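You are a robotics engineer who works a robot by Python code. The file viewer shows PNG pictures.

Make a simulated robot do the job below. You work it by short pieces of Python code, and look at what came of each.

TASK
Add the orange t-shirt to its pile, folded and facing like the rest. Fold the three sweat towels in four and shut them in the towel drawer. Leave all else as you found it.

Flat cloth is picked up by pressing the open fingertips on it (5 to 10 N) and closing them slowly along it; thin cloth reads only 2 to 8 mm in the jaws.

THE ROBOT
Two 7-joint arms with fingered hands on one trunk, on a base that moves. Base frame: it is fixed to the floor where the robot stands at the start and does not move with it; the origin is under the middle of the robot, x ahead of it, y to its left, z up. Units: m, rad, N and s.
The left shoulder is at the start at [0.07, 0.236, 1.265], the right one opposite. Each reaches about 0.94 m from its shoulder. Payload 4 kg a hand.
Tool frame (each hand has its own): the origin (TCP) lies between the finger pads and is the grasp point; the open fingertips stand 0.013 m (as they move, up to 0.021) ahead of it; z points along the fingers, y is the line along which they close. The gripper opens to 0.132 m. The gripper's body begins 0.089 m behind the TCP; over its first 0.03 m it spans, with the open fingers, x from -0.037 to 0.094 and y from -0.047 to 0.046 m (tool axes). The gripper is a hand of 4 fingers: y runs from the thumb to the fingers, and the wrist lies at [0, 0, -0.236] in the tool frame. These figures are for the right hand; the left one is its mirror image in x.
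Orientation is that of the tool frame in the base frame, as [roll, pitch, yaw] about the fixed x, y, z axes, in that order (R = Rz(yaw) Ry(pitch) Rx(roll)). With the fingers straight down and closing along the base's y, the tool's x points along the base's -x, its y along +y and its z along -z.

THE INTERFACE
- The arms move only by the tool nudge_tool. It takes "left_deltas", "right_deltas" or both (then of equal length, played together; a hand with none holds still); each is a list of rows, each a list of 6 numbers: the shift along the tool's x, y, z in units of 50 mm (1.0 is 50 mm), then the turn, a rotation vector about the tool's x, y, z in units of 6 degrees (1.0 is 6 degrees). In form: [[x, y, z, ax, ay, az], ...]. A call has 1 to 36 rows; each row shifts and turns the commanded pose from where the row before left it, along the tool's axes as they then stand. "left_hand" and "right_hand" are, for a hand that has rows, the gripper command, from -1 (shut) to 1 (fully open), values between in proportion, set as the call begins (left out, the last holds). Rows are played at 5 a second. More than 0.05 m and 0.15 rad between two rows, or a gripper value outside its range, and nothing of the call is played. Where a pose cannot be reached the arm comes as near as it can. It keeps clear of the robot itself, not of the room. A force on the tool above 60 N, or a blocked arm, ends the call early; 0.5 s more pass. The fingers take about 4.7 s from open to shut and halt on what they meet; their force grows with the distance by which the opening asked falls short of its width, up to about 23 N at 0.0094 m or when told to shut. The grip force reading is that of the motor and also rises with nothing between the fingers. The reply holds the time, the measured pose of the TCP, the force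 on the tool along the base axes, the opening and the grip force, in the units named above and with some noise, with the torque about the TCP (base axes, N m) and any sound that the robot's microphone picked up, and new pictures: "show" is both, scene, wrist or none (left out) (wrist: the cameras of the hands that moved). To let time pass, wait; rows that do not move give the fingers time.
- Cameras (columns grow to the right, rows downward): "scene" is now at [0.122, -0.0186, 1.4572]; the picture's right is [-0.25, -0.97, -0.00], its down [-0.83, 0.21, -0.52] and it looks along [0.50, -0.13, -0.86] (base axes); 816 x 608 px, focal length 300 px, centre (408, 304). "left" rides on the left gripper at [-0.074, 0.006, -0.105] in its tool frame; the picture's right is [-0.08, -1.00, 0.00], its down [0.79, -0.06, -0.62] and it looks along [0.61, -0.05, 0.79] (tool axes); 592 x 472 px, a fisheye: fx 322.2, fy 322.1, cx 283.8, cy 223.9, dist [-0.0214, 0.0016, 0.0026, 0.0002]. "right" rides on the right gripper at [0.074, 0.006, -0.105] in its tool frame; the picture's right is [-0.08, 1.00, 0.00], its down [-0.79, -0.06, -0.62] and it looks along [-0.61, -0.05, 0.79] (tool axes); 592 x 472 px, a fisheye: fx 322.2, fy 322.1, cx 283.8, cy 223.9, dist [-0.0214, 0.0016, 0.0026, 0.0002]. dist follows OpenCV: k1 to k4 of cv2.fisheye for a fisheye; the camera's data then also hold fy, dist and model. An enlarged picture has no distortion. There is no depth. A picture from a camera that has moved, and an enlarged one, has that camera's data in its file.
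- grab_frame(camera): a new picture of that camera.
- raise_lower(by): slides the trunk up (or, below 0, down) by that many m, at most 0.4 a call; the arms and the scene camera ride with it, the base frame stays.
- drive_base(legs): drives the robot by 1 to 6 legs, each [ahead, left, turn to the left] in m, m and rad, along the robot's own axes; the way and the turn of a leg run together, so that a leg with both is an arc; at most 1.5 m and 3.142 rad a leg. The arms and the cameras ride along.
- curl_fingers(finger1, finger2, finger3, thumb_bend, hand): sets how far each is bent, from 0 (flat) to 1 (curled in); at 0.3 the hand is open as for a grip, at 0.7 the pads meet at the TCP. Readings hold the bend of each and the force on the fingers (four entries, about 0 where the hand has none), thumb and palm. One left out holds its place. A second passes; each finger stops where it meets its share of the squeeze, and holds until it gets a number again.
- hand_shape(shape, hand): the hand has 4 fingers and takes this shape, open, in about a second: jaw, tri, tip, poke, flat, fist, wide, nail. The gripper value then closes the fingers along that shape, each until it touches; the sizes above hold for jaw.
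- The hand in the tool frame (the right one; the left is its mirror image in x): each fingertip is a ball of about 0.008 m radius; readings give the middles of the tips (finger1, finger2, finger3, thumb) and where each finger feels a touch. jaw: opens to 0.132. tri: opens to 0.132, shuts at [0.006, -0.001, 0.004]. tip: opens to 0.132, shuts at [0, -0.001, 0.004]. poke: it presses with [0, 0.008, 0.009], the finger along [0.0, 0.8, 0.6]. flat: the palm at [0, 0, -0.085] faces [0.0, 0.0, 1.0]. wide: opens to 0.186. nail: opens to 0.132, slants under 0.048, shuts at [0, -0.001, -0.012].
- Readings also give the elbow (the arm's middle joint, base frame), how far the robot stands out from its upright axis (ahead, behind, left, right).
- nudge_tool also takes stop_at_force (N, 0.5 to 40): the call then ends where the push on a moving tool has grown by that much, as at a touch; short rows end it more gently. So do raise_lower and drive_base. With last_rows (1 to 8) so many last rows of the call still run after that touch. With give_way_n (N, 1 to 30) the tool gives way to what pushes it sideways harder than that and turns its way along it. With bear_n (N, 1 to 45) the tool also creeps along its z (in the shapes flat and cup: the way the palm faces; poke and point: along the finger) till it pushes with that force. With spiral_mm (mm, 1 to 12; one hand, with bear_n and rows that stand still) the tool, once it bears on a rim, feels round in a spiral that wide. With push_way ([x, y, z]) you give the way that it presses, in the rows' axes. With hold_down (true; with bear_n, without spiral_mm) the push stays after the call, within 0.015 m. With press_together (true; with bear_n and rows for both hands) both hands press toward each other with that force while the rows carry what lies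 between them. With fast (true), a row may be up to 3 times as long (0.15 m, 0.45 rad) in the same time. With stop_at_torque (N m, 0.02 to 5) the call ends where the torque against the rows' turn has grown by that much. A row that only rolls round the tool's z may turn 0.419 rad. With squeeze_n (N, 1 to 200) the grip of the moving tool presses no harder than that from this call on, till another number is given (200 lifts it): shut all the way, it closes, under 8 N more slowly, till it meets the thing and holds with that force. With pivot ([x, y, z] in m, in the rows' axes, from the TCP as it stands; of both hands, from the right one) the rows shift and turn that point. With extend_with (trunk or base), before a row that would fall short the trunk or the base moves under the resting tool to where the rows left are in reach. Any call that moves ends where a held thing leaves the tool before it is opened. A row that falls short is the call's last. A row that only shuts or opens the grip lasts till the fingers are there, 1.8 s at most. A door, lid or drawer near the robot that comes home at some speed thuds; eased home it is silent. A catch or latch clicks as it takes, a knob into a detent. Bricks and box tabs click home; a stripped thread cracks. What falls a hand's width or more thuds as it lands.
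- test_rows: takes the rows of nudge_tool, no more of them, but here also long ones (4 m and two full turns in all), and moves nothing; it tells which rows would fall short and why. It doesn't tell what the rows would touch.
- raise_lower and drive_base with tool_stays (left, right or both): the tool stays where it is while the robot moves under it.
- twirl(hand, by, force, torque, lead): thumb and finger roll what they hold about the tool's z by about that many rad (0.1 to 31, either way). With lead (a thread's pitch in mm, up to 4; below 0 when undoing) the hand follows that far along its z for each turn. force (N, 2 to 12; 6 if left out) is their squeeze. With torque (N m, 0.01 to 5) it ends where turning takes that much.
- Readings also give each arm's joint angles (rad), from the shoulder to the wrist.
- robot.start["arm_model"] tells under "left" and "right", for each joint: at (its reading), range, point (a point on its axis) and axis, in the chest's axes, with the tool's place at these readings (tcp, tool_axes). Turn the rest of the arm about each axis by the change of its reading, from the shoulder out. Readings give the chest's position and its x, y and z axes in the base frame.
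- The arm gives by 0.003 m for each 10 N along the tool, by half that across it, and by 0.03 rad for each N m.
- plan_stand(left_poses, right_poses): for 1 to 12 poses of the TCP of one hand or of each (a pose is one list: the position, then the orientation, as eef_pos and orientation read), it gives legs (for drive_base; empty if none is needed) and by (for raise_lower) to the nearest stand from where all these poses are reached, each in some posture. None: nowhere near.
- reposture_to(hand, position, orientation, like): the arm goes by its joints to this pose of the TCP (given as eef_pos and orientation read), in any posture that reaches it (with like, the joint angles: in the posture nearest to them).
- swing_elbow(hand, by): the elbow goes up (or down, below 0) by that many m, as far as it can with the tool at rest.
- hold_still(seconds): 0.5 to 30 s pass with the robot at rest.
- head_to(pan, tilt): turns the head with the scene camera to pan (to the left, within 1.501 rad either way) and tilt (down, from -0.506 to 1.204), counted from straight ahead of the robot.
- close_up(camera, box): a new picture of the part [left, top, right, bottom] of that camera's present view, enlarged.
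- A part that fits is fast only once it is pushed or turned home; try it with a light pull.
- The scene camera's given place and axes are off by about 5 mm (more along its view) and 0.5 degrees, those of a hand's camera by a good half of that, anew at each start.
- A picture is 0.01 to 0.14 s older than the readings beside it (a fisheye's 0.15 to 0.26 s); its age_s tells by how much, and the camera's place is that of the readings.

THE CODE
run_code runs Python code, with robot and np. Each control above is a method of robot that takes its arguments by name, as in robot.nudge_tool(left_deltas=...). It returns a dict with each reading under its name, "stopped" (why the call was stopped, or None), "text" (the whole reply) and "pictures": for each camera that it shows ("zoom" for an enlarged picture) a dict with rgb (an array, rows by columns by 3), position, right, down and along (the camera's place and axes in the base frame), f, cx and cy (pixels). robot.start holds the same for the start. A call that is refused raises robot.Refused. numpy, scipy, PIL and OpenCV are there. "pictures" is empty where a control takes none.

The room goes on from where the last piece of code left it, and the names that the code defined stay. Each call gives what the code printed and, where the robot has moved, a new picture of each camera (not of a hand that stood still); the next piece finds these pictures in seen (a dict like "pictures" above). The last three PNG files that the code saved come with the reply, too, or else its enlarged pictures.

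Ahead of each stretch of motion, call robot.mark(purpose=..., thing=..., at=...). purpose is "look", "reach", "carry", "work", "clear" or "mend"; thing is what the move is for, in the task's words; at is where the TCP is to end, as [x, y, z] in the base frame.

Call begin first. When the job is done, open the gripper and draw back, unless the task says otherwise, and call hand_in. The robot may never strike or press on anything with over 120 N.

Request:
begin()

```text
The code runs in /workdir/runs/start0.
t: 0.0
left_eef_pos: [0.4504, 0.1734, 0.7972]
left_orientation: [3.14, -0.005, 3.138]
left_contact_force: [0.0, 0.0, 0.0]
left_torque: [0.0, 0.0, 0.0]
left_finger_gap: 0.1318
left_gripper_force: 0.0
left_shape: jaw
left_bend: [0.3, 0.3, 0.3, 0.3]
left_finger forces: [0.0, 0.0, 0.0, 0.0, 0.1, 0.1]
left_fingertips: [[-0.0223, 0.0744, 0.0053], [-0.0001, 0.0747, 0.0054], [0.0226, 0.0744, 0.0051], [-0.0004, -0.0759, 0.0039]]
left_joint angles: [0.066, 0.113, -0.309, 1.948, 0.316, -1.998, 1.581]
left_elbow: [0.1229, 0.2662, 0.921]
right_eef_pos: [0.4551, -0.2889, 0.8538]
right_orientation: [-3.14, 0.009, -3.142]
right_contact_force: [0.0, 0.0, 0.0]
right_torque: [0.0, 0.0, 0.0]
right_finger_gap: 0.132
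right_gripper_force: 0.0
right_shape: jaw
right_bend: [0.3, 0.3, 0.3, 0.3]
right_finger forces: [0.0, 0.0, 0.1, 0.0, 0.1, 0.0]
right_fingertips: [[0.0239, 0.0743, 0.0048], [-0.0004, 0.0744, 0.0056], [-0.0227, 0.0744, 0.0049], [-0.0001, -0.0747, 0.0047]]
right_joint angles: [1.632, 0.955, -1.974, 1.974, -1.225, -0.113, 0.995]
right_elbow: [0.295, -0.5018, 1.2659]
trunk travel left (down, up): [-0.744, 0.196]
robot x, y, heading: [-0.0058, 0.0024, -0.003]
stands out: [0.55, 0.29, 0.33, 0.58]
chest position: [0.0034, -0.001, 1.2644]
chest axes: [[1.0, 0.0, -0.0029], [0.0, 1.0, 0.0008], [0.0029, -0.0008, 1.0]]
head pan, tilt: [-0.251, 1.025]
at 0 s; pictures: scene, right, left
```

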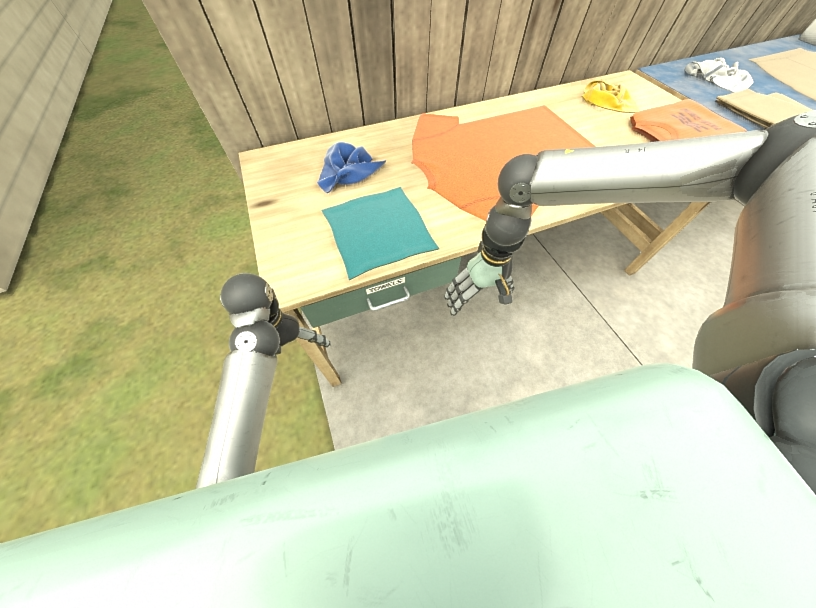

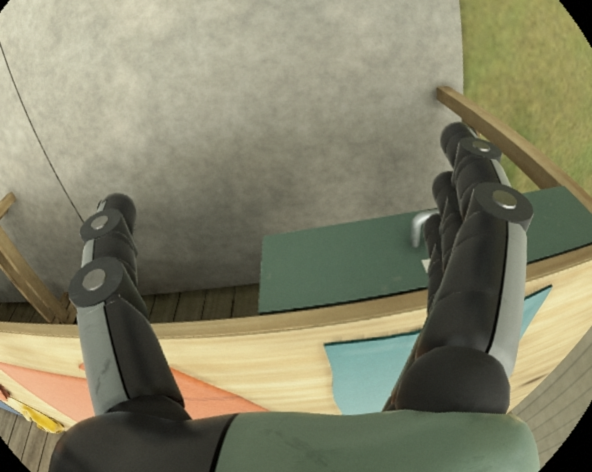

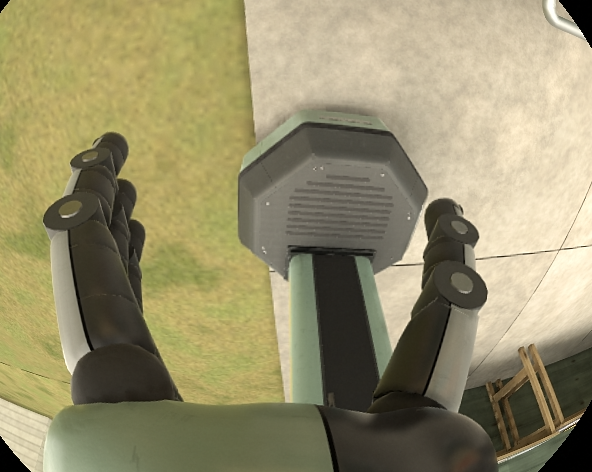

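```python
import numpy as np, json
from PIL import Image
print(robot.start.keys())
print(json.dumps({k:v for k,v in robot.start.items() if k not in('pictures','text')},default=str)[:5000])
print({k:(v if k!='rgb' else v.shape) for k,v in robot.start['pictures']['scene'].items()})
r=robot.close_up(camera='scene',box=[230,80,510,320]); Image.fromarray(r['pictures']['zoom']['rgb']).save('z1.png')
r=robot.close_up(camera='scene',box=[560,10,816,200]); Image.fromarray(r['pictures']['zoom']['rgb']).save('z2.png')
r=robot.close_up(camera='scene',box=[390,70,650,260]); Image.fromarray(r['pictures']['zoom']['rgb']).save('z3.png')
print({k:(v if k!='rgb' else v.shape) for k,v in r['pictures']['zoom'].items()})
```

```text
dict_keys(['stopped', 'text', 't', 'left_eef_pos', 'left_orientation', 'left_contact_force', 'left_torque', 'left_finger_gap', 'left_gripper_force', 'left_shape', 'left_bend', 'left_finger forces', 'left_fingertips', 'left_joint angles', 'left_elbow', 'right_eef_pos', 'right_orientation', 'right_contact_force', 'right_torque', 'right_finger_gap', 'right_gripper_force', 'right_shape', 'right_bend', 'right_finger forces', 'right_fingertips', 'right_joint angles', 'right_elbow', 'trunk travel left (down, up)', 'robot x, y, heading', 'stands out', 'chest position', 'chest axes', 'head pan, tilt', 'pictures', 'arm_model'])
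{"stopped": null, "t": 0.0, "left_eef_pos": [0.4504, 0.1734, 0.7972], "left_orientation": [3.14, -0.005, 3.138], "left_contact_force": [0.0, 0.0, 0.0], "left_torque": [0.0, 0.0, 0.0], "left_finger_gap": 0.1318, "left_gripper_force": 0.0, "left_shape": "jaw", "left_bend": [0.3, 0.3, 0.3, 0.3], "left_finger forces": [0.0, 0.0, 0.0, 0.0, 0.1, 0.1], "left_fingertips": [[-0.0223, 0.0744, 0.0053], [-0.0001, 0.0747, 0.0054], [0.0226, 0.0744, 0.0051], [-0.0004, -0.0759, 0.0039]], "left_joint angles": [0.066, 0.113, -0.309, 1.948, 0.316, -1.998, 1.581], "left_elbow": [0.1229, 0.2662, 0.921], "right_eef_pos": [0.4551, -0.2889, 0.8538], "right_orientation": [-3.14, 0.009, -3.142], "right_contact_force": [0.0, 0.0, 0.0], "right_torque": [0.0, 0.0, 0.0], "right_finger_gap": 0.132, "right_gripper_force": 0.0, "right_shape": "jaw", "right_bend": [0.3, 0.3, 0.3, 0.3], "right_finger forces": [0.0, 0.0, 0.1, 0.0, 0.1, 0.0], "right_fingertips": [[0.0239, 0.0743, 0.0048], [-0.0004, 0.0744, 0.0056], [-0.0227, 0.0744, 0.0049], [-0.0001, -0.0747, 0.0047]], "right_joint angles": [1.632, 0.955, -1.974, 1.974, -1.225, -0.113, 0.995], "right_elbow": [0.295, -0.5018, 1.2659], "trunk travel left (down, up)": [-0.744, 0.196], "robot x, y, heading": [-0.0058, 0.0024, -0.003], "stands out": [0.55, 0.29, 0.33, 0.58], "chest position": [0.0034, -0.001, 1.2644], "chest axes": [[1.0, 0.0, -0.0029], [0.0, 1.0, 0.0008], [0.0029, -0.0008, 1.0]], "head pan, tilt": [-0.251, 1.025], "arm_model": {"left": {"at": [0.06685, 0.11414, -0.30892, 1.94779, 0.31556, -1.99823, 1.58144], "range": [[-1.15192, 2.96706], [-0.40143, 2.56563], [-2.56563, 2.56563], [0.03491, 2.51327], [-1.46608, 1.46608], [-2.00713, 2.00713], [-3.00197, 3.00197]], "point": [[0.0664, 0.1633, 0.0003], [0.0664, 0.2366, 0.0003], [0.0736, 0.2484, -0.103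], [0.1203, 0.2664, -0.343], [0.3744, 0.1758, -0.261], [0.4458, 0.1749, -0.2284], [0.4459, 0.1748, -0.2834]], "axis": [[0.0, -1.0, 0.0008], [0.9976, 0.0001, 0.0697], [-0.0693, -0.1131, 0.9912], [-0.2957, -0.9466, -0.1286], [-0.4151, 0.006, 0.9097], [-0.014, -0.9999, 0.0002], [-0.0007, 0.0002, 1.0]], "slides": [false, false, false, false, false, false, false], "tcp": [0.446, 0.1748, -0.4647], "tool_axes": [[-1.0, 0.0034, -0.0007], [0.0034, 1.0, -0.0002], [0.0007, -0.0002, -1.0]]}, "right": {"at": [1.63206, 0.95382, -1.97467, 1.97432, -1.2254, -0.11432, 0.99554], "range": [[-1.15192, 2.96706], [-0.40143, 2.56563], [-2.56563, 2.56563], [0.03491, 2.51327], [-1.46608, 1.46608], [-2.00713, 2.00713], [-3.00197, 3.00197]], "point": [[0.0664, -0.1612, 0.0006], [0.0664, -0.2345, 0.0007], [0.1265, -0.3195, 0.0046], [0.2912, -0.5011, 0.0029], [0.4532, -0.2914, -0.0932], [0.4469, -0.2867, -0.1713], [0.4476, -0.2869, -0.2262]], "axis": [[0.0, -1.0, 0.0008], [0.064, -0.0008, -0.998], [0.5773, -0.8157, 0.0377], [0.2611, 0.2281, 0.938], [0.8347, -0.5414, -0.1007], [0.5446, 0.8387, 0.0054], [0.0142, -0.0028, -0.9999]], "slides": [false, false, false, false, false, false, false], "tcp": [0.4502, -0.2874, -0.4076], "tool_axes": [[-0.9999, 0.0006, -0.0142], [0.0007, 1.0, -0.0028], [0.0142, -0.0028, -0.9999]]}}}
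{'position': array([ 0.122 , -0.0186,  1.4572]), 'right': array([-2.492e-01, -9.684e-01, -1.000e-04]), 'down': array([-0.8288,  0.2133, -0.5173]), 'along': array([ 0.501 , -0.1289, -0.8558]), 'f': 299.5, 'cx': 408.0, 'cy': 304.0, 'age_s': 0.028, 'rgb': (608, 816, 3)}
{'position': array([ 0.122 , -0.0186,  1.4572]), 'right': array([-2.492e-01, -9.684e-01, -1.000e-04]), 'down': array([-0.8288,  0.2133, -0.5173]), 'along': array([ 0.501 , -0.1289, -0.8558]), 'f': 940.1, 'cx': 56.5, 'cy': 740.2, 'age_s': 0.028, 'rgb': (608, 816, 3)}
at 0 s; pictures: z1.png, z2.png, z3.png
```

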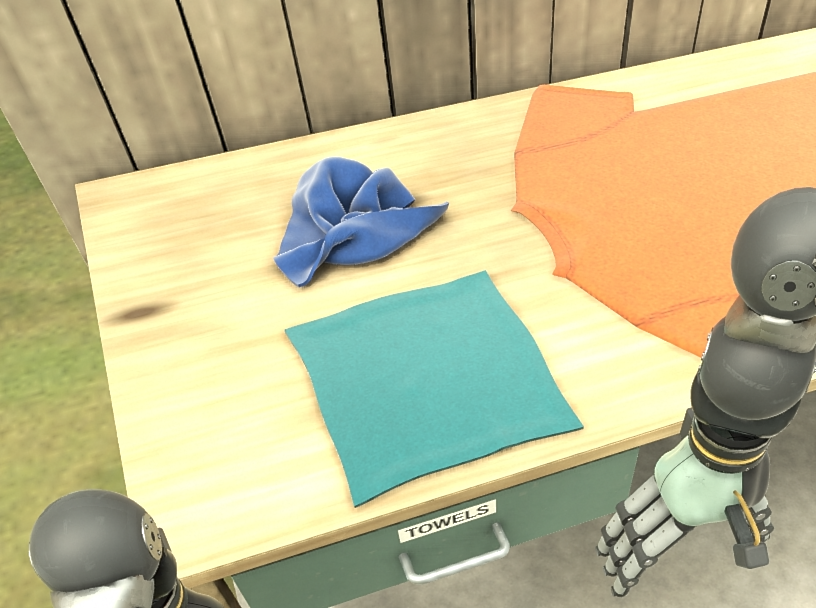

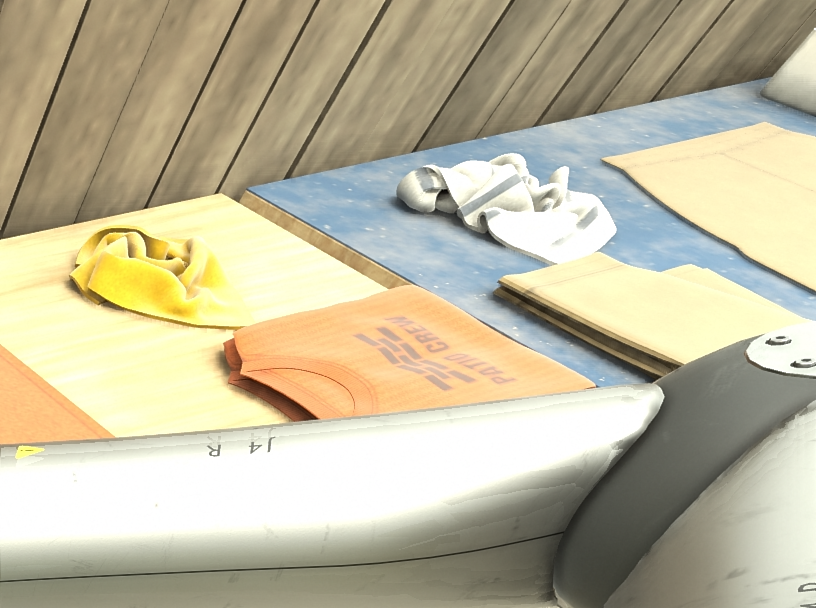

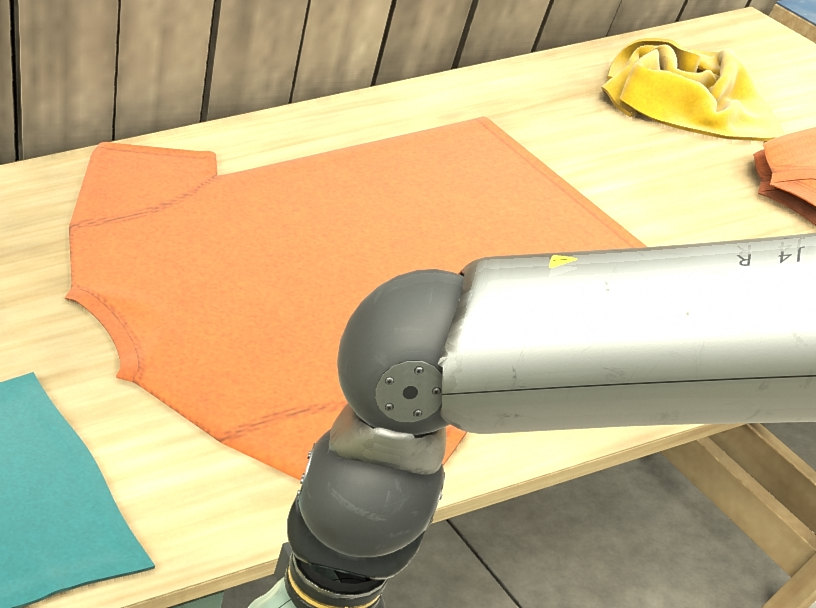

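```python
import cv2
from scipy.spatial.transform import Rotation as Rot
S0=robot.start['pictures']
def ray(p,u,v):
    if p.get('dist') is not None and p.get('model','')!='' and len(p.get('dist'))>0:
        K=np.array([[p['f'],0,p['cx']],[0,p.get('fy',p['f']),p['cy']],[0,0,1.]])
        x,y=cv2.fisheye.undistortPoints(np.array([[[u,v]]],float),K,np.array(p['dist'],float))[0,0]
    else:
        x=(u-p['cx'])/p['f']; y=(v-p['cy'])/p['f']
    d=np.array(p['along'])+x*np.array(p['right'])+y*np.array(p['down'])
    return np.array(p['position']),d/np.linalg.norm(d)
def onz(p,u,v,z):
    o,d=ray(p,u,v); return o+d*(z-o[2])/d[2]
def proj(p,P):
    P=np.atleast_2d(P)-np.array(p['position'])
    c=np.stack([P@np.array(p['right']),P@np.array(p['down']),P@np.array(p['along'])],1)
    if p.get('dist') is not None and len(p.get('dist'))>0:
        r=np.hypot(c[:,0],c[:,1]); th=np.arctan2(r,c[:,2]); k=p['dist']
        td=th*(1+k[0]*th**2+k[1]*th**4+k[2]*th**6+k[3]*th**8)
        s=td/np.maximum(r,1e-9)
        return np.stack([p['cx']+p['f']*c[:,0]*s,p['cy']+p.get('fy',p['f'])*c[:,1]*s],1)
    return np.stack([p['cx']+p['f']*c[:,0]/c[:,2],p['cy']+p['f']*c[:,1]/c[:,2]],1)
def tri(obs):
    A=np.zeros((3,3));b=np.zeros(3);rs=[]
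    for p,u,v in obs:
        o,d=ray(p,u,v);M=np.eye(3)-np.outer(d,d);A+=M;b+=M@o;rs.append((o,M))
    X=np.linalg.solve(A,b)
    return X,[float(np.linalg.norm(M@(X-o))) for o,M in rs]
print({k:(v if k!='rgb' else v.shape) for k,v in S0['right'].items()})
robot.mark(purpose='look',thing='orange t-shirt pile',at=[0.455,-0.289,0.854])
r=robot.head_to(pan=-0.85,tilt=0.6)
H1=r['pictures']['scene']
print(r['text'])
```

```text
{'position': array([ 0.3796, -0.2824,  0.9583]), 'right': array([ 7.940e-02,  9.968e-01, -9.000e-04]), 'down': array([ 0.7792, -0.0616,  0.6238]), 'along': array([ 0.6217, -0.0502, -0.7816]), 'f': 322.2, 'cx': 283.8, 'cy': 223.9, 'fy': 322.1, 'dist': array([-0.0214,  0.0016,  0.0026,  0.0002]), 'model': 'fisheye', 'age_s': 0.201, 'rgb': (472, 592, 3)}
t: 1.4
left_eef_pos: [0.4506, 0.1734, 0.7971]
left_orientation: [3.14, -0.005, 3.138]
left_contact_force: [-0.1, -0.1, 0.0]
left_torque: [0.01, -0.01, 0.0]
left_finger_gap: 0.1318
left_gripper_force: 0.0
left_shape: jaw
left_bend: [0.3, 0.3, 0.3, 0.3]
left_finger forces: [0.0, 0.1, 0.0, 0.0, 0.0, 0.0]
left_fingertips: [[-0.0223, 0.0744, 0.0053], [-0.0001, 0.0747, 0.0054], [0.0226, 0.0744, 0.0051], [-0.0004, -0.0759, 0.0039]]
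left_joint angles: [0.068, 0.113, -0.309, 1.946, 0.316, -1.998, 1.581]
left_elbow: [0.1229, 0.2662, 0.921]
right_eef_pos: [0.4552, -0.2887, 0.8538]
right_orientation: [3.142, 0.007, -3.142]
right_contact_force: [-0.1, 0.0, 0.0]
right_torque: [0.0, -0.01, -0.01]
right_finger_gap: 0.132
right_gripper_force: 0.1
right_shape: jaw
right_bend: [0.3, 0.3, 0.3, 0.3]
right_finger forces: [0.1, 0.0, 0.1, 0.0, 0.1, 0.0]
right_fingertips: [[0.0239, 0.0743, 0.0048], [-0.0004, 0.0744, 0.0056], [-0.0227, 0.0744, 0.0049], [-0.0001, -0.0747, 0.0047]]
right_joint angles: [1.632, 0.953, -1.974, 1.974, -1.225, -0.113, 0.995]
right_elbow: [0.295, -0.5018, 1.2659]
trunk travel left (down, up): [-0.744, 0.196]
robot x, y, heading: [-0.0058, 0.0024, -0.003]
stands out: [0.55, 0.29, 0.33, 0.58]
chest position: [0.0034, -0.001, 1.2644]
chest axes: [[1.0, 0.0, -0.0029], [0.0, 1.0, 0.0009], [0.0029, -0.0009, 1.0]]
head pan, tilt: [-0.848, 0.6]
at 1 s; pictures: scene
```

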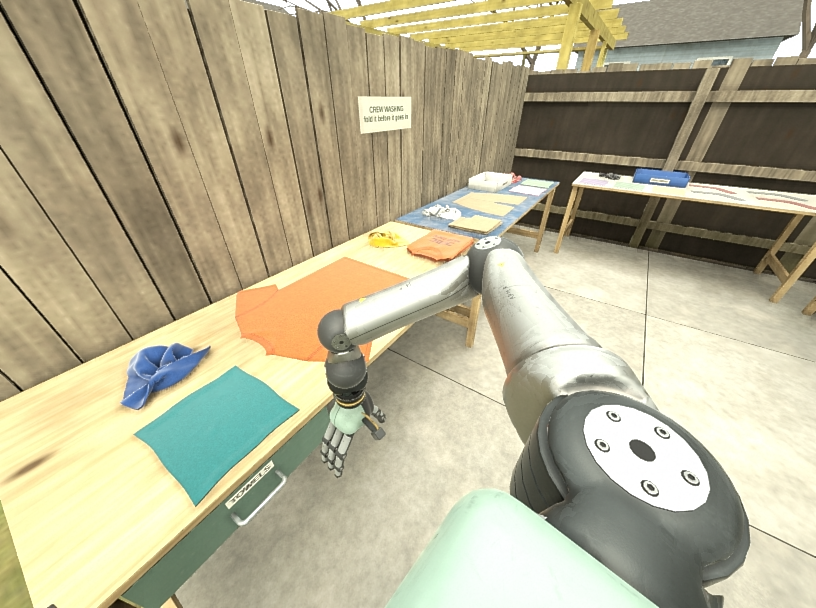

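```python
def zoom(box,name=None,cam='scene'):
    r=robot.close_up(camera=cam,box=list(box)); p=r['pictures']['zoom']
    if name: Image.fromarray(p['rgb']).save(name)
    return p
Zs=zoom([340,80,440,155],'z1.png')
Zt=zoom([400,150,570,275],'z2.png')
Zu=zoom([560,120,816,260],'z3.png')
# teal corners: start scene / right wrist
print(tri([(S0['scene'],438.5,249),(S0['right'],324,344),(H1,298,410)]))
print(tri([(S0['scene'],350.5,279),(S0['right'],552,286),(H1,197,505)]))
```

```text
(array([ 0.68432979, -0.25923403,  0.78044513]), [0.003992198423794222, 0.005825024299371805, 0.002061895859636353])
(array([0.6308041 , 0.01300446, 0.78858178]), [0.0007059063913765242, 0.001127707794239999, 0.0008916114187902108])
at 1 s; pictures: z1.png, z2.png, z3.png
```

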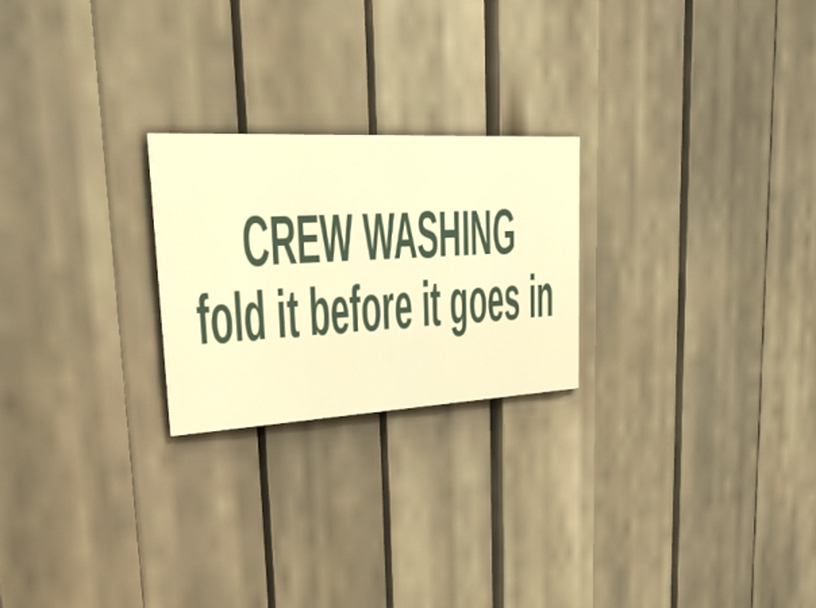

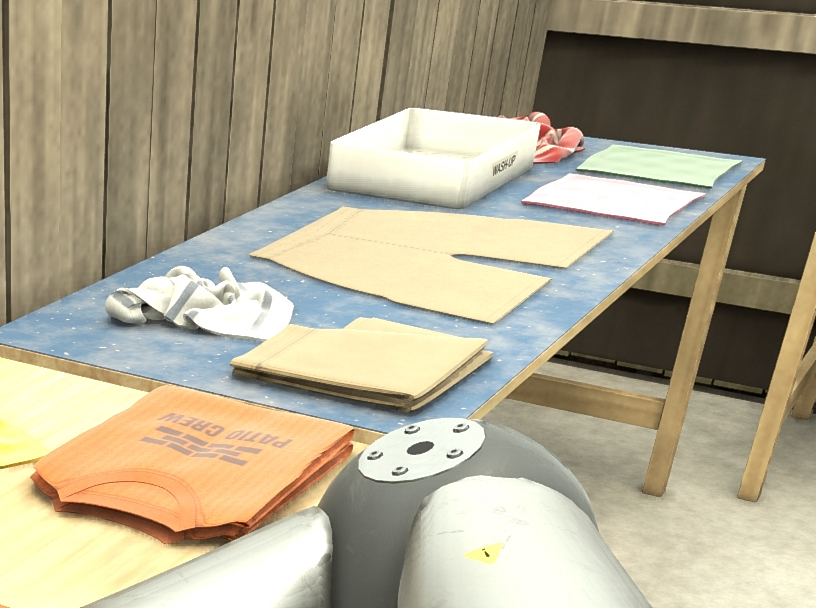

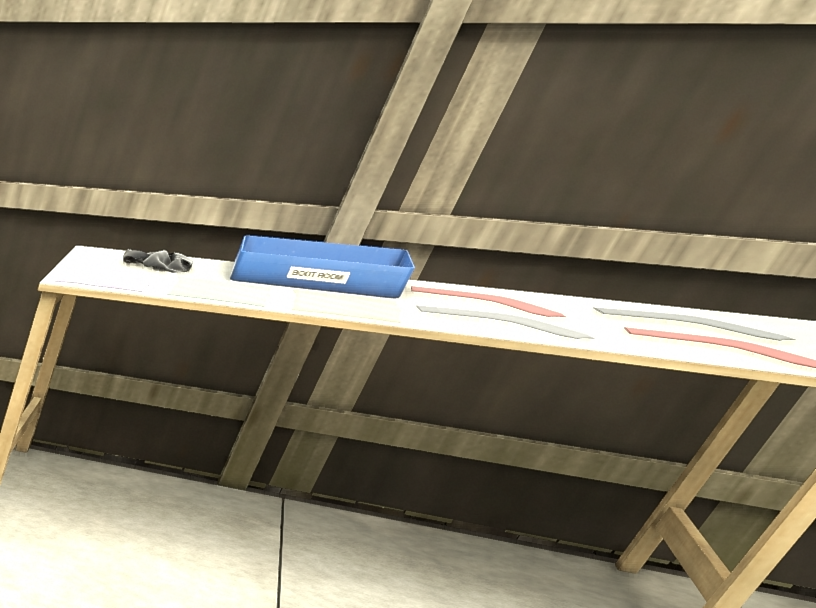

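```python
def topdown(p,z,xr,yr,res=0.002,name=None,grid=0.1,marks=()):
    # image: up = +x, right = -y
    xs=np.arange(xr[1],xr[0],-res); ys=np.arange(yr[1],yr[0],-res)
    X,Y=np.meshgrid(xs,ys,indexing='ij')
    P=np.stack([X.ravel(),Y.ravel(),np.full(X.size,z)],1)
    uv=proj(p,P).astype(np.float32)
    behind=((P-np.array(p['position']))@np.array(p['along']))<0.01
    uv[behind]=-10
    im=cv2.remap(np.ascontiguousarray(p['rgb']),uv[:,0].reshape(X.shape),uv[:,1].reshape(X.shape),cv2.INTER_CUBIC)
    raw=im.copy()
    if grid:
        ov=im.copy()
        for x in np.arange(np.ceil(xr[0]/grid)*grid,xr[1],grid):
            i=int(round((xr[1]-x)/res)); cv2.line(ov,(0,i),(im.shape[1],i),(0,0,0),1); 
        for y in np.arange(np.ceil(yr[0]/grid)*grid,yr[1],grid):
            j=int(round((yr[1]-y)/res)); cv2.line(ov,(j,0),(j,im.shape[0]),(0,0,0),1); 
        im=cv2.addWeighted(im,0.72,ov,0.28,0)
        for x in np.arange(np.ceil(xr[0]/grid)*grid,xr[1],grid):
            i=int(round((xr[1]-x)/res)); cv2.putText(im,'%.2f'%x,(2,i-2),0,0.4,(200,0,0),1)
        for y in np.arange(np.ceil(yr[0]/grid)*grid,yr[1],grid):
            j=int(round((yr[1]-y)/res)); cv2.putText(im,'%.2f'%y,(j+2,12),0,0.4,(200,0,0),1)
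    for m in marks:
        cv2.circle(im,(int(round((yr[1]-m[1])/res)),int(round((xr[1]-m[0])/res))),4,(255,0,255),1)
    if name: Image.fromarray(im).save(name)
    return raw
topdown(S0['scene'],0.783,(0.45,1.45),(-1.9,0.35),0.0018,'t1.png');
topdown(H1,0.783,(0.45,1.45),(-1.9,0.35),0.0018,'t2.png');
topdown(Zt,0.81,(0.55,1.25),(-1.9,-1.1),0.001,'t3.png');
```

```text
at 1 s; pictures: t1.png, t2.png, t3.png
```

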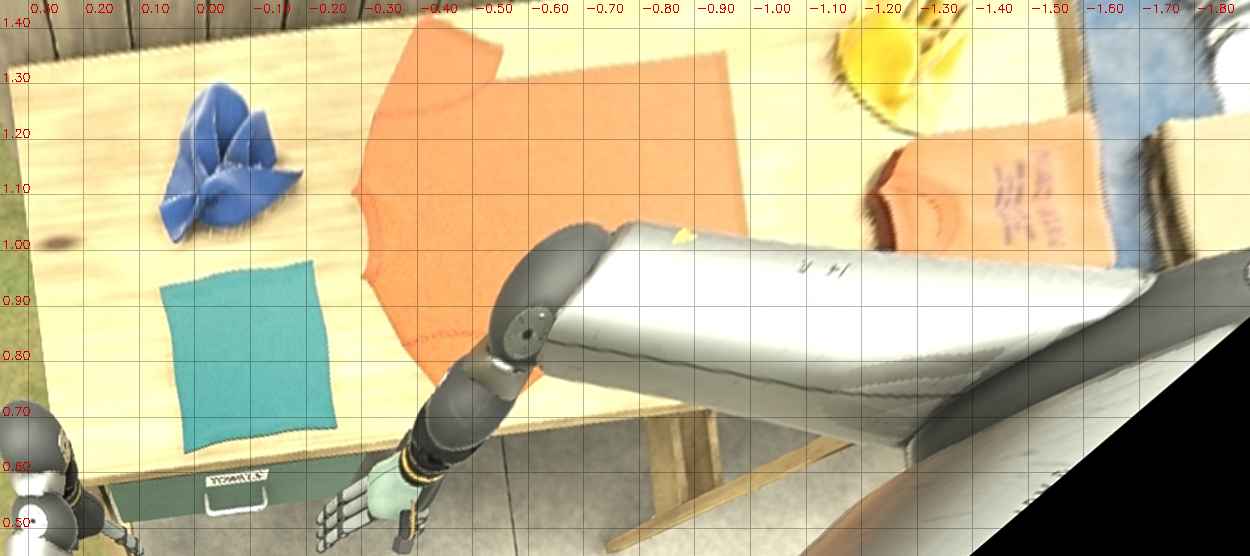

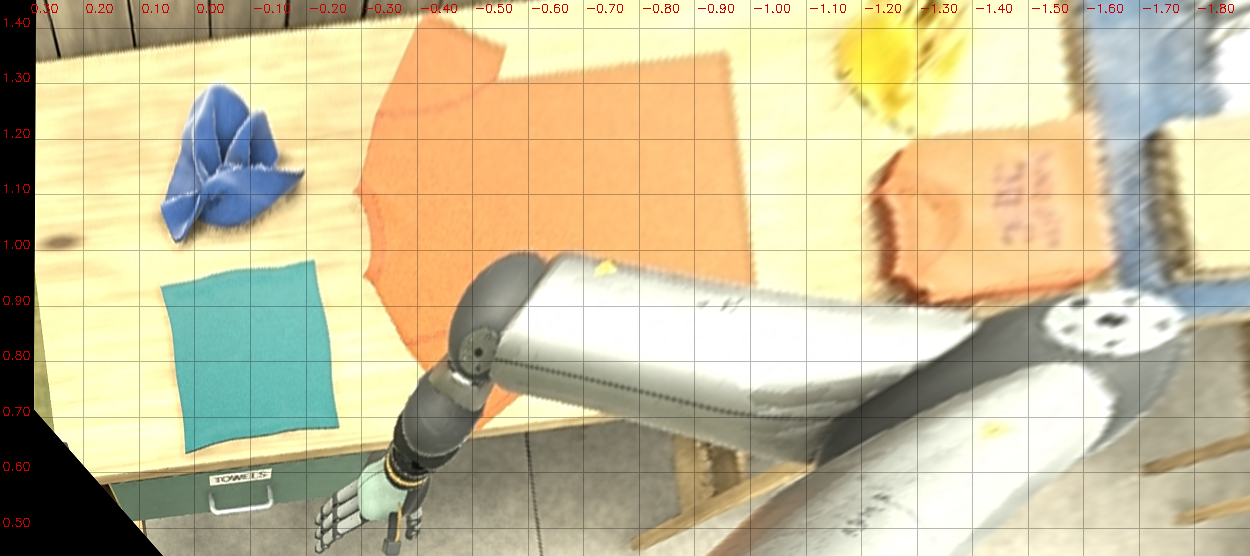

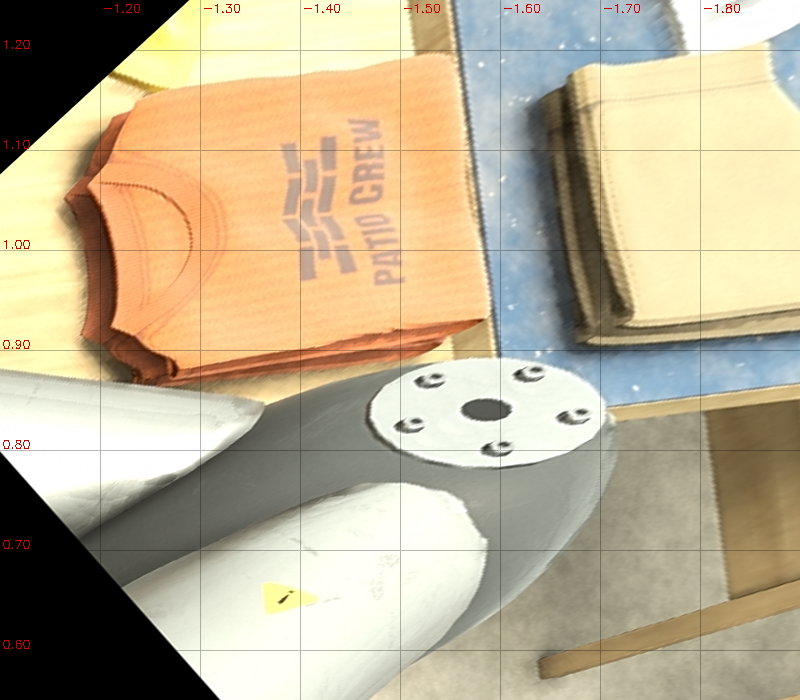

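```python
L=S0['left']
# column / base of robot from left wrist picture (symmetry about y=0.002)
def sym(p,a,b,y0=0.002):
    o,d1=ray(p,*a);_,d2=ray(p,*b)
    best=None
    for z in np.arange(0.0,0.9,0.002):
        A=o+d1*(z-o[2])/d1[2];B=o+d2*(z-o[2])/d2[2]
        e=abs((A[1]+B[1])/2-y0)
        if best is None or e<best[0]:best=(e,A,B)
    return best
print(sym(L,(291,254),(372,254)))
print(sym(L,(292,400),(392,380)))
print(sym(L,(305,112),(378,116)))
print(sym(L,(239,165),(427,180)))
ZT=0.783
for uv in [(240,154),(283,312),(470,252),(620,204),(632,70)]:
    print(uv,onz(S0['scene'],*uv,ZT).round(3))
Image.fromarray(cv2.resize(L['rgb'],None,fx=2,fy=2)).save('z1.png')
```

```text
(np.float64(1.4002245001519878e-05), array([-0.0812093 ,  0.11613827,  0.264     ]), array([-0.06736656, -0.11211027,  0.264     ]))
(np.float64(0.0002561653598053427), array([-0.20787216,  0.10701682,  0.632     ]), array([-0.10278806, -0.10250449,  0.632     ]))
(np.float64(2.6975651824396804e-05), array([0.25357859, 0.10353269, 0.068     ]), array([ 0.26602629, -0.09958664,  0.068     ]))
(np.float64(4.46228293296564e-05), array([0.11932583, 0.27008288, 0.146     ]), array([ 0.12181968, -0.26599363,  0.146     ]))
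(240, 154) [1.315 0.329 0.783]
(283, 312) [0.574 0.199 0.783]
(470, 252) [ 0.644 -0.341  0.783]
(620, 204) [ 0.715 -0.893  0.783]
(632, 70) [ 1.558 -1.541  0.783]
at 1 s; pictures: z1.png
```

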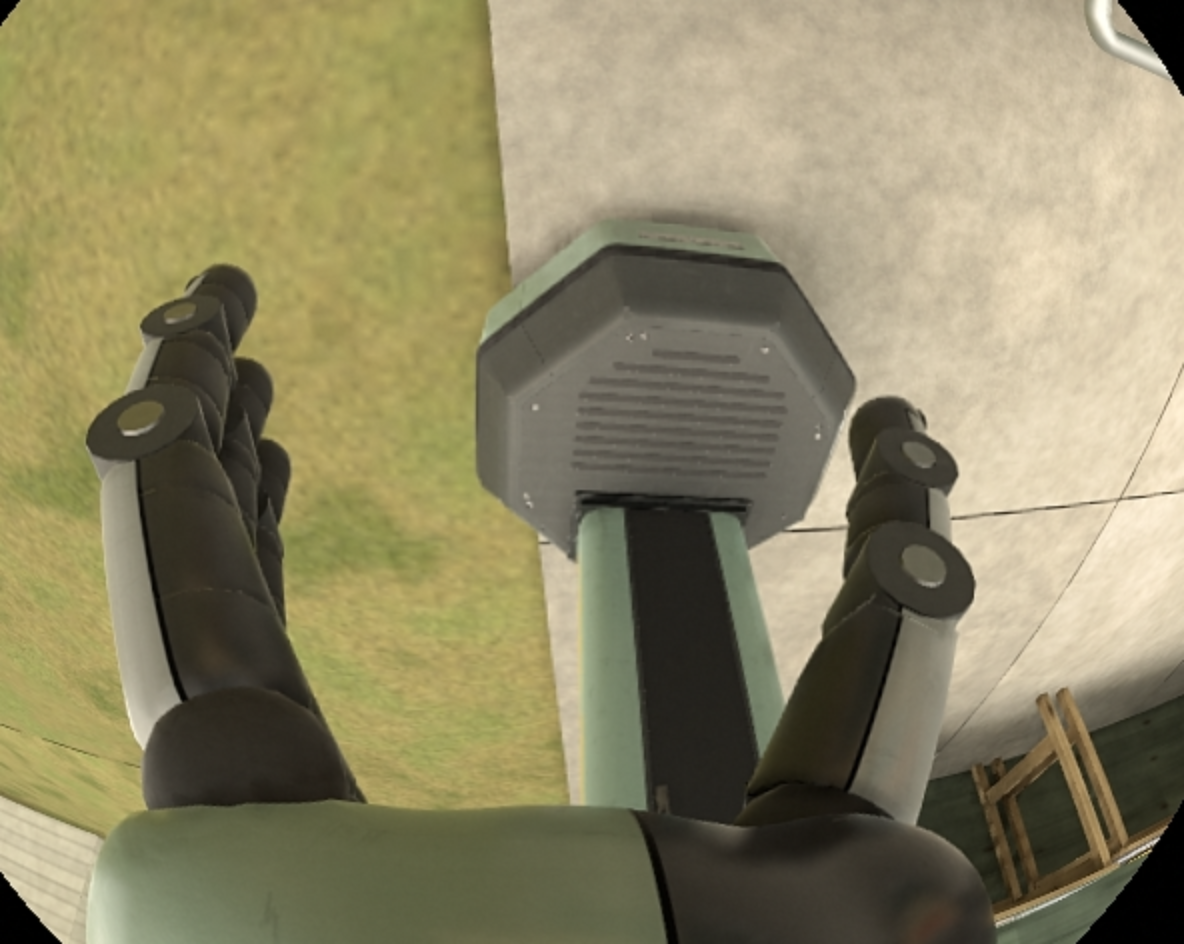

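```python
A_T=0.1287
RT=Rot.from_euler('z',A_T).as_matrix()
def T2B(p): return RT@np.array(p,float)
def B2T(p): return RT.T@np.array(p,float)
def tv(p,z,ur,vr,res=0.002,name=None,grid=0.1,marks=()):
    us=np.arange(ur[1],ur[0],-res); vs=np.arange(vr[1],vr[0],-res)
    X,Y=np.meshgrid(us,vs,indexing='ij')
    P=np.stack([X.ravel(),Y.ravel(),np.full(X.size,z)],1)@RT.T
    ps=p if isinstance(p,list) else [p]
    im=np.zeros(X.shape+(3,),np.uint8)
    for q in ps:
        uv=proj(q,P).astype(np.float32)
        cz=((P-np.array(q['position']))@np.array(q['along']))
        uv[cz<0.005]=-10
        h,w=q['rgb'].shape[:2]
        ok=((uv[:,0]>=0)&(uv[:,0]<=w-1)&(uv[:,1]>=0)&(uv[:,1]<=h-1)).reshape(X.shape)
        i2=cv2.remap(np.ascontiguousarray(q['rgb']),uv[:,0].reshape(X.shape),uv[:,1].reshape(X.shape),cv2.INTER_CUBIC)
        im[ok]=i2[ok]
    raw=im.copy()
    if grid:
        ov=im.copy()
        gx=np.arange(np.ceil(ur[0]/grid)*grid,ur[1],grid);gy=np.arange(np.ceil(vr[0]/grid)*grid,vr[1],grid)
        for x in gx:
            i=int(round((ur[1]-x)/res)); cv2.line(ov,(0,i),(im.shape[1],i),(0,0,0),1)
        for y in gy:
            j=int(round((vr[1]-y)/res)); cv2.line(ov,(j,0),(j,im.shape[0]),(0,0,0),1)
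        im=cv2.addWeighted(im,0.78,ov,0.22,0)
        for x in gx:
            i=int(round((ur[1]-x)/res)); cv2.putText(im,'%.2f'%x,(2,i-2),0,0.4,(200,0,0),1)
        for y in gy:
            j=int(round((vr[1]-y)/res)); cv2.putText(im,'%.2f'%y,(j+2,12),0,0.4,(200,0,0),1)
    for m in marks:
        cv2.circle(im,(int(round((vr[1]-m[1])/res)),int(round((ur[1]-m[0])/res))),4,(255,0,255),1)
    if name: Image.fromarray(im).save(name)
    return raw
tv([S0['scene'],H1],ZT,(0.5,1.4),(-1.85,0.25),0.0016,'t1.png');
AM=robot.start['arm_model']
def fk(side,q,pts=False):
    m=AM[side]; R=np.eye(3); t=np.zeros(3); P=[]; Ax=[]
    for i in range(7):
        a=np.array(m['axis'][i]);a=a/np.linalg.norm(a);p=np.array(m['point'][i])
        P.append(R@p+t);Ax.append(R@a)
        Ri=Rot.from_rotvec(a*(q[i]-m['at'][i])).as_matrix()
        t=t+R@(p-Ri@p); R=R@Ri
    tcp=R@np.array(m['tcp'])+t; Rt=R@np.array(m['tool_axes']).T
    return (tcp,Rt,np.array(P),np.array(Ax)) if pts else (tcp,Rt)
for s in('left','right'):
    print(fk(s,robot.start[s+'_joint angles'])[0]+robot.start['chest position'])
    print(fk(s,np.zeros(7),True))
o,d=ray(S0['scene'],480,415);print(o,d,[o+d*k for k in(0.1,0.15,0.2)])
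```

```text
[0.44906668 0.17318773 0.79951487]
(array([ 0.06916893,  0.23573936, -0.94206061]), array([[ 8.79988656e-05,  1.00000154e+00,  2.91839118e-03],
       [ 1.00000568e+00, -8.54399371e-05, -8.30317044e-04],
       [-8.29388541e-04,  2.91609929e-03, -9.99995662e-01]]), array([[ 6.64000000e-02,  1.63300000e-01,  3.00000000e-04],
       [ 6.64039172e-02,  2.36600000e-01,  2.99869020e-04],
       [ 6.66905041e-02,  2.36529397e-01, -1.03920488e-01],
       [ 9.87520931e-02,  2.36298869e-01, -3.46977871e-01],
       [ 6.81396487e-02,  2.35969448e-01, -6.27266900e-01],
       [ 6.83804066e-02,  2.35996671e-01, -7.05761940e-01],
       [ 6.86036541e-02,  2.35862870e-01, -7.60761506e-01]]), array([[ 0.00000000e+00, -9.99999680e-01,  7.99999744e-04],
       [ 9.99995781e-01,  4.65620636e-05,  2.90434520e-03],
       [-2.96272748e-03,  8.03495440e-04,  9.99995288e-01],
       [ 3.92632707e-05, -9.99999605e-01,  8.87761443e-04],
       [ 9.99995778e-01, -3.62103129e-05,  2.90560069e-03],
       [-4.47115430e-05, -9.99999646e-01,  8.40009928e-04],
       [-2.91839041e-03,  8.30316824e-04,  9.99995397e-01]]))
[ 0.45363902 -0.28846066  0.85695326]
(array([ 0.06915621, -0.23538815, -0.94159711]), array([[-1.44145620e-04,  1.00000018e+00,  2.82979038e-03],
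       [ 1.00000063e+00,  8.63960951e-05, -8.59589129e-04],
       [-8.58317251e-04,  2.82005559e-03, -1.00000037e+00]]), array([[ 6.64000000e-02, -1.61200000e-01,  6.00000000e-04],
       [ 6.64412824e-02, -2.34500035e-01,  6.56107747e-04],
       [ 6.67083610e-02, -2.34644754e-01, -1.03517438e-01],
       [ 9.88561381e-02, -2.34845495e-01, -3.46568915e-01],
       [ 6.82781742e-02, -2.35085559e-01, -6.26779961e-01],
       [ 6.84378801e-02, -2.35243343e-01, -7.05274162e-01],
       [ 6.86348456e-02, -2.35208353e-01, -7.60178624e-01]]), array([[ 0.00000000e+00, -9.99999680e-01,  7.99999744e-04],
       [-9.99996144e-01, -3.82141197e-06, -2.77686560e-03],
       [ 2.80170582e-03, -9.25458777e-04, -9.99995647e-01],
       [ 4.54301378e-05, -9.99999602e-01,  8.91131463e-04],
       [-9.99996029e-01, -3.81711147e-05, -2.81778647e-03],
       [ 7.40475308e-05, -9.99999615e-01,  8.74297752e-04],
       [ 2.82977695e-03, -8.59585051e-04, -9.99995627e-01]]))
[ 0.122  -0.0186  1.4572] [ 0.12250194 -0.25854419 -0.95820049] [array([ 0.13425019, -0.04445442,  1.36137995]), array([ 0.14037529, -0.05738163,  1.31346993]), array([ 0.14650039, -0.07030884,  1.2655599 ])]
at 1 s; pictures: t1.png
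```

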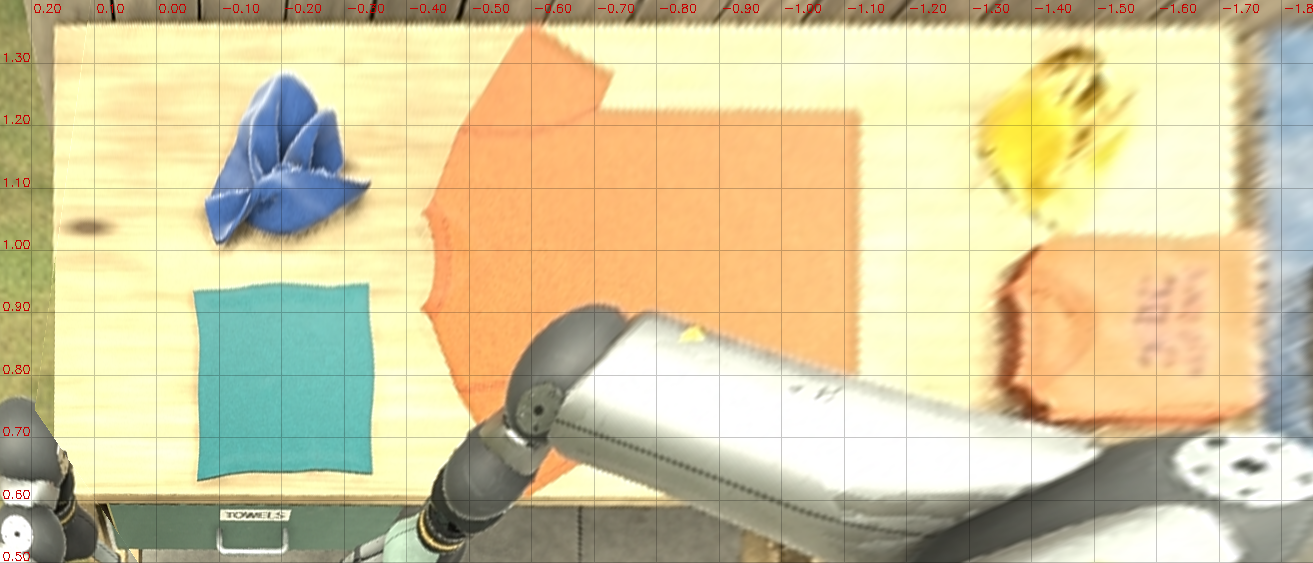

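```python
from scipy.optimize import least_squares
from scipy.interpolate import CubicSpline, PchipInterpolator
from scipy.spatial.transform import Slerp, RotationSpline
ST={}
def upd(r):
    ST.update({k:v for k,v in r.items() if k not in('pictures','text')}); return r
upd(r0:=robot.hold_still(seconds=0.5)) if False else upd(robot.start)
def pose(s): return np.array(ST[s+'_eef_pos']),Rot.from_euler('xyz',ST[s+'_orientation']).as_matrix()
def rpy(R): return Rot.from_matrix(R).as_euler('xyz').tolist()
def Rz(a): return Rot.from_euler('z',a,degrees=True).as_matrix()
def Ry(a): return Rot.from_euler('y',a,degrees=True).as_matrix()
def Rx(a): return Rot.from_euler('x',a,degrees=True).as_matrix()
R0=np.array([[0,1,0],[1,0,0],[0,0,-1.]])   # fingers down, thumb toward robot (table frame)
def ori(yaw,fwd=0,side=0):
    # yaw: direction thumb->fingers, deg from +u to +v; fwd: fingers lean to +u; side: lean to +v
    return RT@Rx(side)@Ry(-fwd)@Rz(yaw)@R0
def ik(side,p,R,chest=None,q0=None,w=0.02,qpref=None):
    # p,R in chest frame
    lo,hi=np.array(AM[side]['range']).T
    qp=np.array([0.9,0.7,-1.0,1.5,-0.5,-0.9,0.]) if qpref is None else np.array(qpref)
    W=np.array([1,1,1,.3,1,1,.1])
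    def f(q):
        t,Rt=fk(side,q)
        return np.r_[(t-p)*10,Rot.from_matrix(Rt@R.T).as_rotvec()*2,w*W*(q-qp)]
    s=least_squares(f,np.clip(qp if q0 is None else q0,lo+.04,hi-.04),bounds=(lo+.03,hi-.03))
    t,Rt,P,_=fk(side,s.x,True)
    return s.x,np.linalg.norm(t-p),np.linalg.norm(Rot.from_matrix(Rt@R.T).as_rotvec()),P[3]
def chk(side,pT,R,stand,zs,**k):
    c=T2B([stand[0]+0.009,stand[1],zs]);Rc=RT@Rz(stand[2] if len(stand)>2 else 0)
    q,e,er,el=ik(side,Rc.T@(T2B(pT)-c),Rc.T@R,**k)
    print(side,np.round(pT,3),'q',q.round(2),'err %.3f %.3f'%(e,er),'elbowT',B2T(Rc@el+c).round(2))
    return q
for st,zs in(((0.32,-0.86),1.265),):
    for p in([0.64,-0.62,0.95],[0.64,-0.62,0.80],[0.85,-0.62,0.96],[1.05,-0.62,0.81]): chk('left',p,ori(-90),st,zs)
    for p in([0.765,-1.08,0.95],[0.765,-1.08,0.80],[0.93,-1.08,0.81]): chk('right',p,ori(90),st,zs)
for st,zs in(((0.54,-0.86),1.22),):
    for p in([1.32,-0.62,0.88],[1.32,-0.62,0.80],[1.12,-0.62,0.96],[0.92,-0.62,0.81]): chk('left',p,ori(-90,10),st,zs)
```

```text
left [ 0.64 -0.62  0.95] q [ 1.77  1.   -1.83  2.48 -1.44  0.06  1.47] err 0.011 0.062 elbowT [ 0.61 -0.35  1.3 ]
left [ 0.64 -0.62  0.8 ] q [ 1.01  1.   -1.52  2.29 -1.44 -0.5   1.24] err 0.000 0.000 elbowT [ 0.58 -0.35  1.15]
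left [ 0.85 -0.62  0.96] q [ 1.75  0.76 -1.81  1.78 -1.44  0.11  1.01] err 0.000 0.000 elbowT [ 0.67 -0.41  1.31]
left [ 1.05 -0.62  0.81] q [ 1.23  0.09 -0.22  0.06 -0.72 -1.2  -0.89] err 0.000 0.000 elbowT [ 0.73 -0.6   1.18]
right [ 0.765 -1.08   0.95 ] q [ 1.73  0.84 -1.78  2.12 -1.44  0.05  1.27] err 0.000 0.000 elbowT [ 0.65 -1.33  1.3 ]
right [ 0.765 -1.08   0.8  ] q [ 1.12  0.81 -1.48  1.89 -1.44 -0.36  1.04] err 0.000 0.000 elbowT [ 0.63 -1.32  1.16]
right [ 0.93 -1.08  0.81] q [ 1.24  0.5  -1.42  1.13 -1.44 -0.26  0.59] err 0.000 0.000 elbowT [ 0.7  -1.23  1.17]
left [ 1.32 -0.62  0.88] q [ 1.42  0.11 -0.45  0.06 -1.04 -1.03 -0.55] err 0.000 0.000 elbowT [ 0.96 -0.6   1.2 ]
left [ 1.32 -0.62  0.8 ] q [ 1.26  0.1  -0.33  0.13 -0.75 -1.06 -0.81] err 0.000 0.000 elbowT [ 0.95 -0.6   1.14]
left [ 1.12 -0.62  0.96] q [ 1.79  0.76 -1.74  1.76 -1.44  0.01  0.99] err 0.000 0.000 elbowT [ 0.88 -0.41  1.28]
left [ 0.92 -0.62  0.81] q [ 1.23  1.02 -1.58  2.35 -1.44 -0.5   1.3 ] err 0.000 0.000 elbowT [ 0.81 -0.34  1.15]
at 1 s; pictures: none, as the robot has not moved
```

```python
def brief(r=None):
    if r is not None:
        upd(r)
        if r.get('stopped'): print('STOPPED:',r['stopped'])
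        extra=[l for l in r['text'].split('\n') if not any(l.startswith(k) for k in('t:','left_','right_','trunk tr','robot x','stands out','chest ','head pan'))]
        if extra: print('|',' / '.join(extra))
    for s in('left','right'):
        p,R=pose(s); RTt=RT.T@R
        print(s[0],'T',B2T(p).round(3),'yaw %.0f'%np.degrees(np.arctan2(RTt[1,1],RTt[0,1])),'z',RTt[:,2].round(2),'F',(RT.T@np.array(ST[s+'_contact_force'])).round(1),'gap',ST[s+'_finger_gap'],'gf',ST[s+'_gripper_force'],'ff',ST[s+'_finger forces'][:4],'elb',B2T(ST[s+'_elbow']).round(2),'q',np.round(ST[s+'_joint angles'],2))
    x,y,h=ST['robot x, y, heading']; print('base T',B2T([x,y,0])[:2].round(3),'hd %.1f'%np.degrees(h-A_T),'chest z',ST['chest position'][2],'t',ST['t'])
def leg_to(u,v,hd=0):
    x,y,h=ST['robot x, y, heading']; g=T2B([u,v,0])[:2]; th=A_T+np.radians(hd)-h
    d=np.array([[np.cos(h),np.sin(h)],[-np.sin(h),np.cos(h)]])@(g-[x,y])
    if abs(th)>1e-4:
        V=np.array([[np.sin(th),-(1-np.cos(th))],[1-np.cos(th),np.sin(th)]])/th; d=np.linalg.solve(V,d)
    return [float(d[0]),float(d[1]),float(th)]
robot.mark(purpose='reach',thing='orange t-shirt',at=T2B([0.74,-0.59,0.95]).tolist())
brief(robot.raise_lower(by=0.10))
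Rl=Rz(-90)@R0; pl=np.array([0.38,0.29,0.95])
q,e,er,el=ik('left',pl-np.array(ST['chest position']),Rl); print(q,e,er)
q0=np.array(ST['left_joint angles'])
path=np.array([fk('left',q0+(q-q0)*a)[0]+ST['chest position'] for a in np.linspace(0,1,9)]); print(path.round(3))
if path[:,2].min()>0.84 or path[:,0].max()<0.5:
    brief(robot.reposture_to(hand='left',position=pl.tolist(),orientation=rpy(Rl),like=q.tolist()))
    brief(robot.drive_base(legs=[leg_to(0.35,-0.87)]))
    r=robot.head_to(pan=0,tilt=0.95); upd(r); P1=r['pictures']['scene']
```

```text
l T [0.47  0.113 0.896] yaw 82 z [-0.  0. -1.] F [-0.1 -0.1  0.1] gap 0.1318 gf 0.0 ff [0.0, 0.0, 0.0, 0.0] elb [0.16 0.25 1.02] q [ 0.07  0.11 -0.31  1.94  0.31 -2.    1.58]
r T [ 0.415 -0.346  0.953] yaw 83 z [ 0.01 -0.   -1.  ] F [0.  0.1 0. ] gap 0.132 gf 0.0 ff [0.0, 0.1, 0.1, 0.0] elb [ 0.23 -0.54  1.36] q [ 1.63  0.96 -1.97  1.97 -1.23 -0.11  0.99]
base T [-0.005  0.003] hd -7.5 chest z 1.3646 t 3.2
[ 1.24055406  1.10838877 -1.54189129  2.18530085 -1.43608    -0.2709616
  1.05647339] 2.6328856938359028e-05 0.000253279053149239
[[0.45  0.173 0.898]
 [0.545 0.165 0.959]
 [0.605 0.128 1.022]
 [0.624 0.081 1.061]
 [0.609 0.049 1.062]
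 [0.572 0.053 1.031]
 [0.521 0.103 0.987]
 [0.458 0.189 0.955]
 [0.38  0.29  0.95 ]]
l T [0.415 0.239 0.95 ] yaw -97 z [-0.  0. -1.] F [-0.  -0.2 -0.1] gap 0.1318 gf 0.1 ff [0.1, 0.0, 0.1, 0.0] elb [0.31 0.5  1.31] q [ 1.28  1.11 -1.58  2.2  -1.42 -0.26  1.07]
r T [ 0.414 -0.344  0.954] yaw 83 z [ 0.01 -0.   -1.  ] F [0.1 0.1 0. ] gap 0.132 gf 0.1 ff [0.0, 0.0, 0.0, 0.0] elb [ 0.23 -0.54  1.37] q [ 1.63  0.96 -1.97  1.98 -1.23 -0.12  1.  ]
base T [-0.005  0.003] hd -7.5 chest z 1.3647 t 7.2
l T [ 0.736 -0.585  0.95 ] yaw -90 z [-0.  0. -1.] F [ 0.1 -0.2 -0.2] gap 0.1318 gf 0.1 ff [0.0, 0.0, 0.0, 0.1] elb [ 0.6  -0.34  1.31] q [ 1.28  1.11 -1.58  2.2  -1.43 -0.27  1.07]
r T [ 0.814 -1.163  0.953] yaw 90 z [ 0.01  0.   -1.  ] F [-0.1  0.1 -0.1] gap 0.132 gf 0.0 ff [0.0, 0.0, 0.0, 0.1] elb [ 0.65 -1.38  1.37] q [ 1.63  0.96 -1.97  1.98 -1.23 -0.12  1.  ]
base T [ 0.358 -0.873] hd 0.3 chest z 1.3644 t 12.0
at 14 s; pictures: scene, right, left
```

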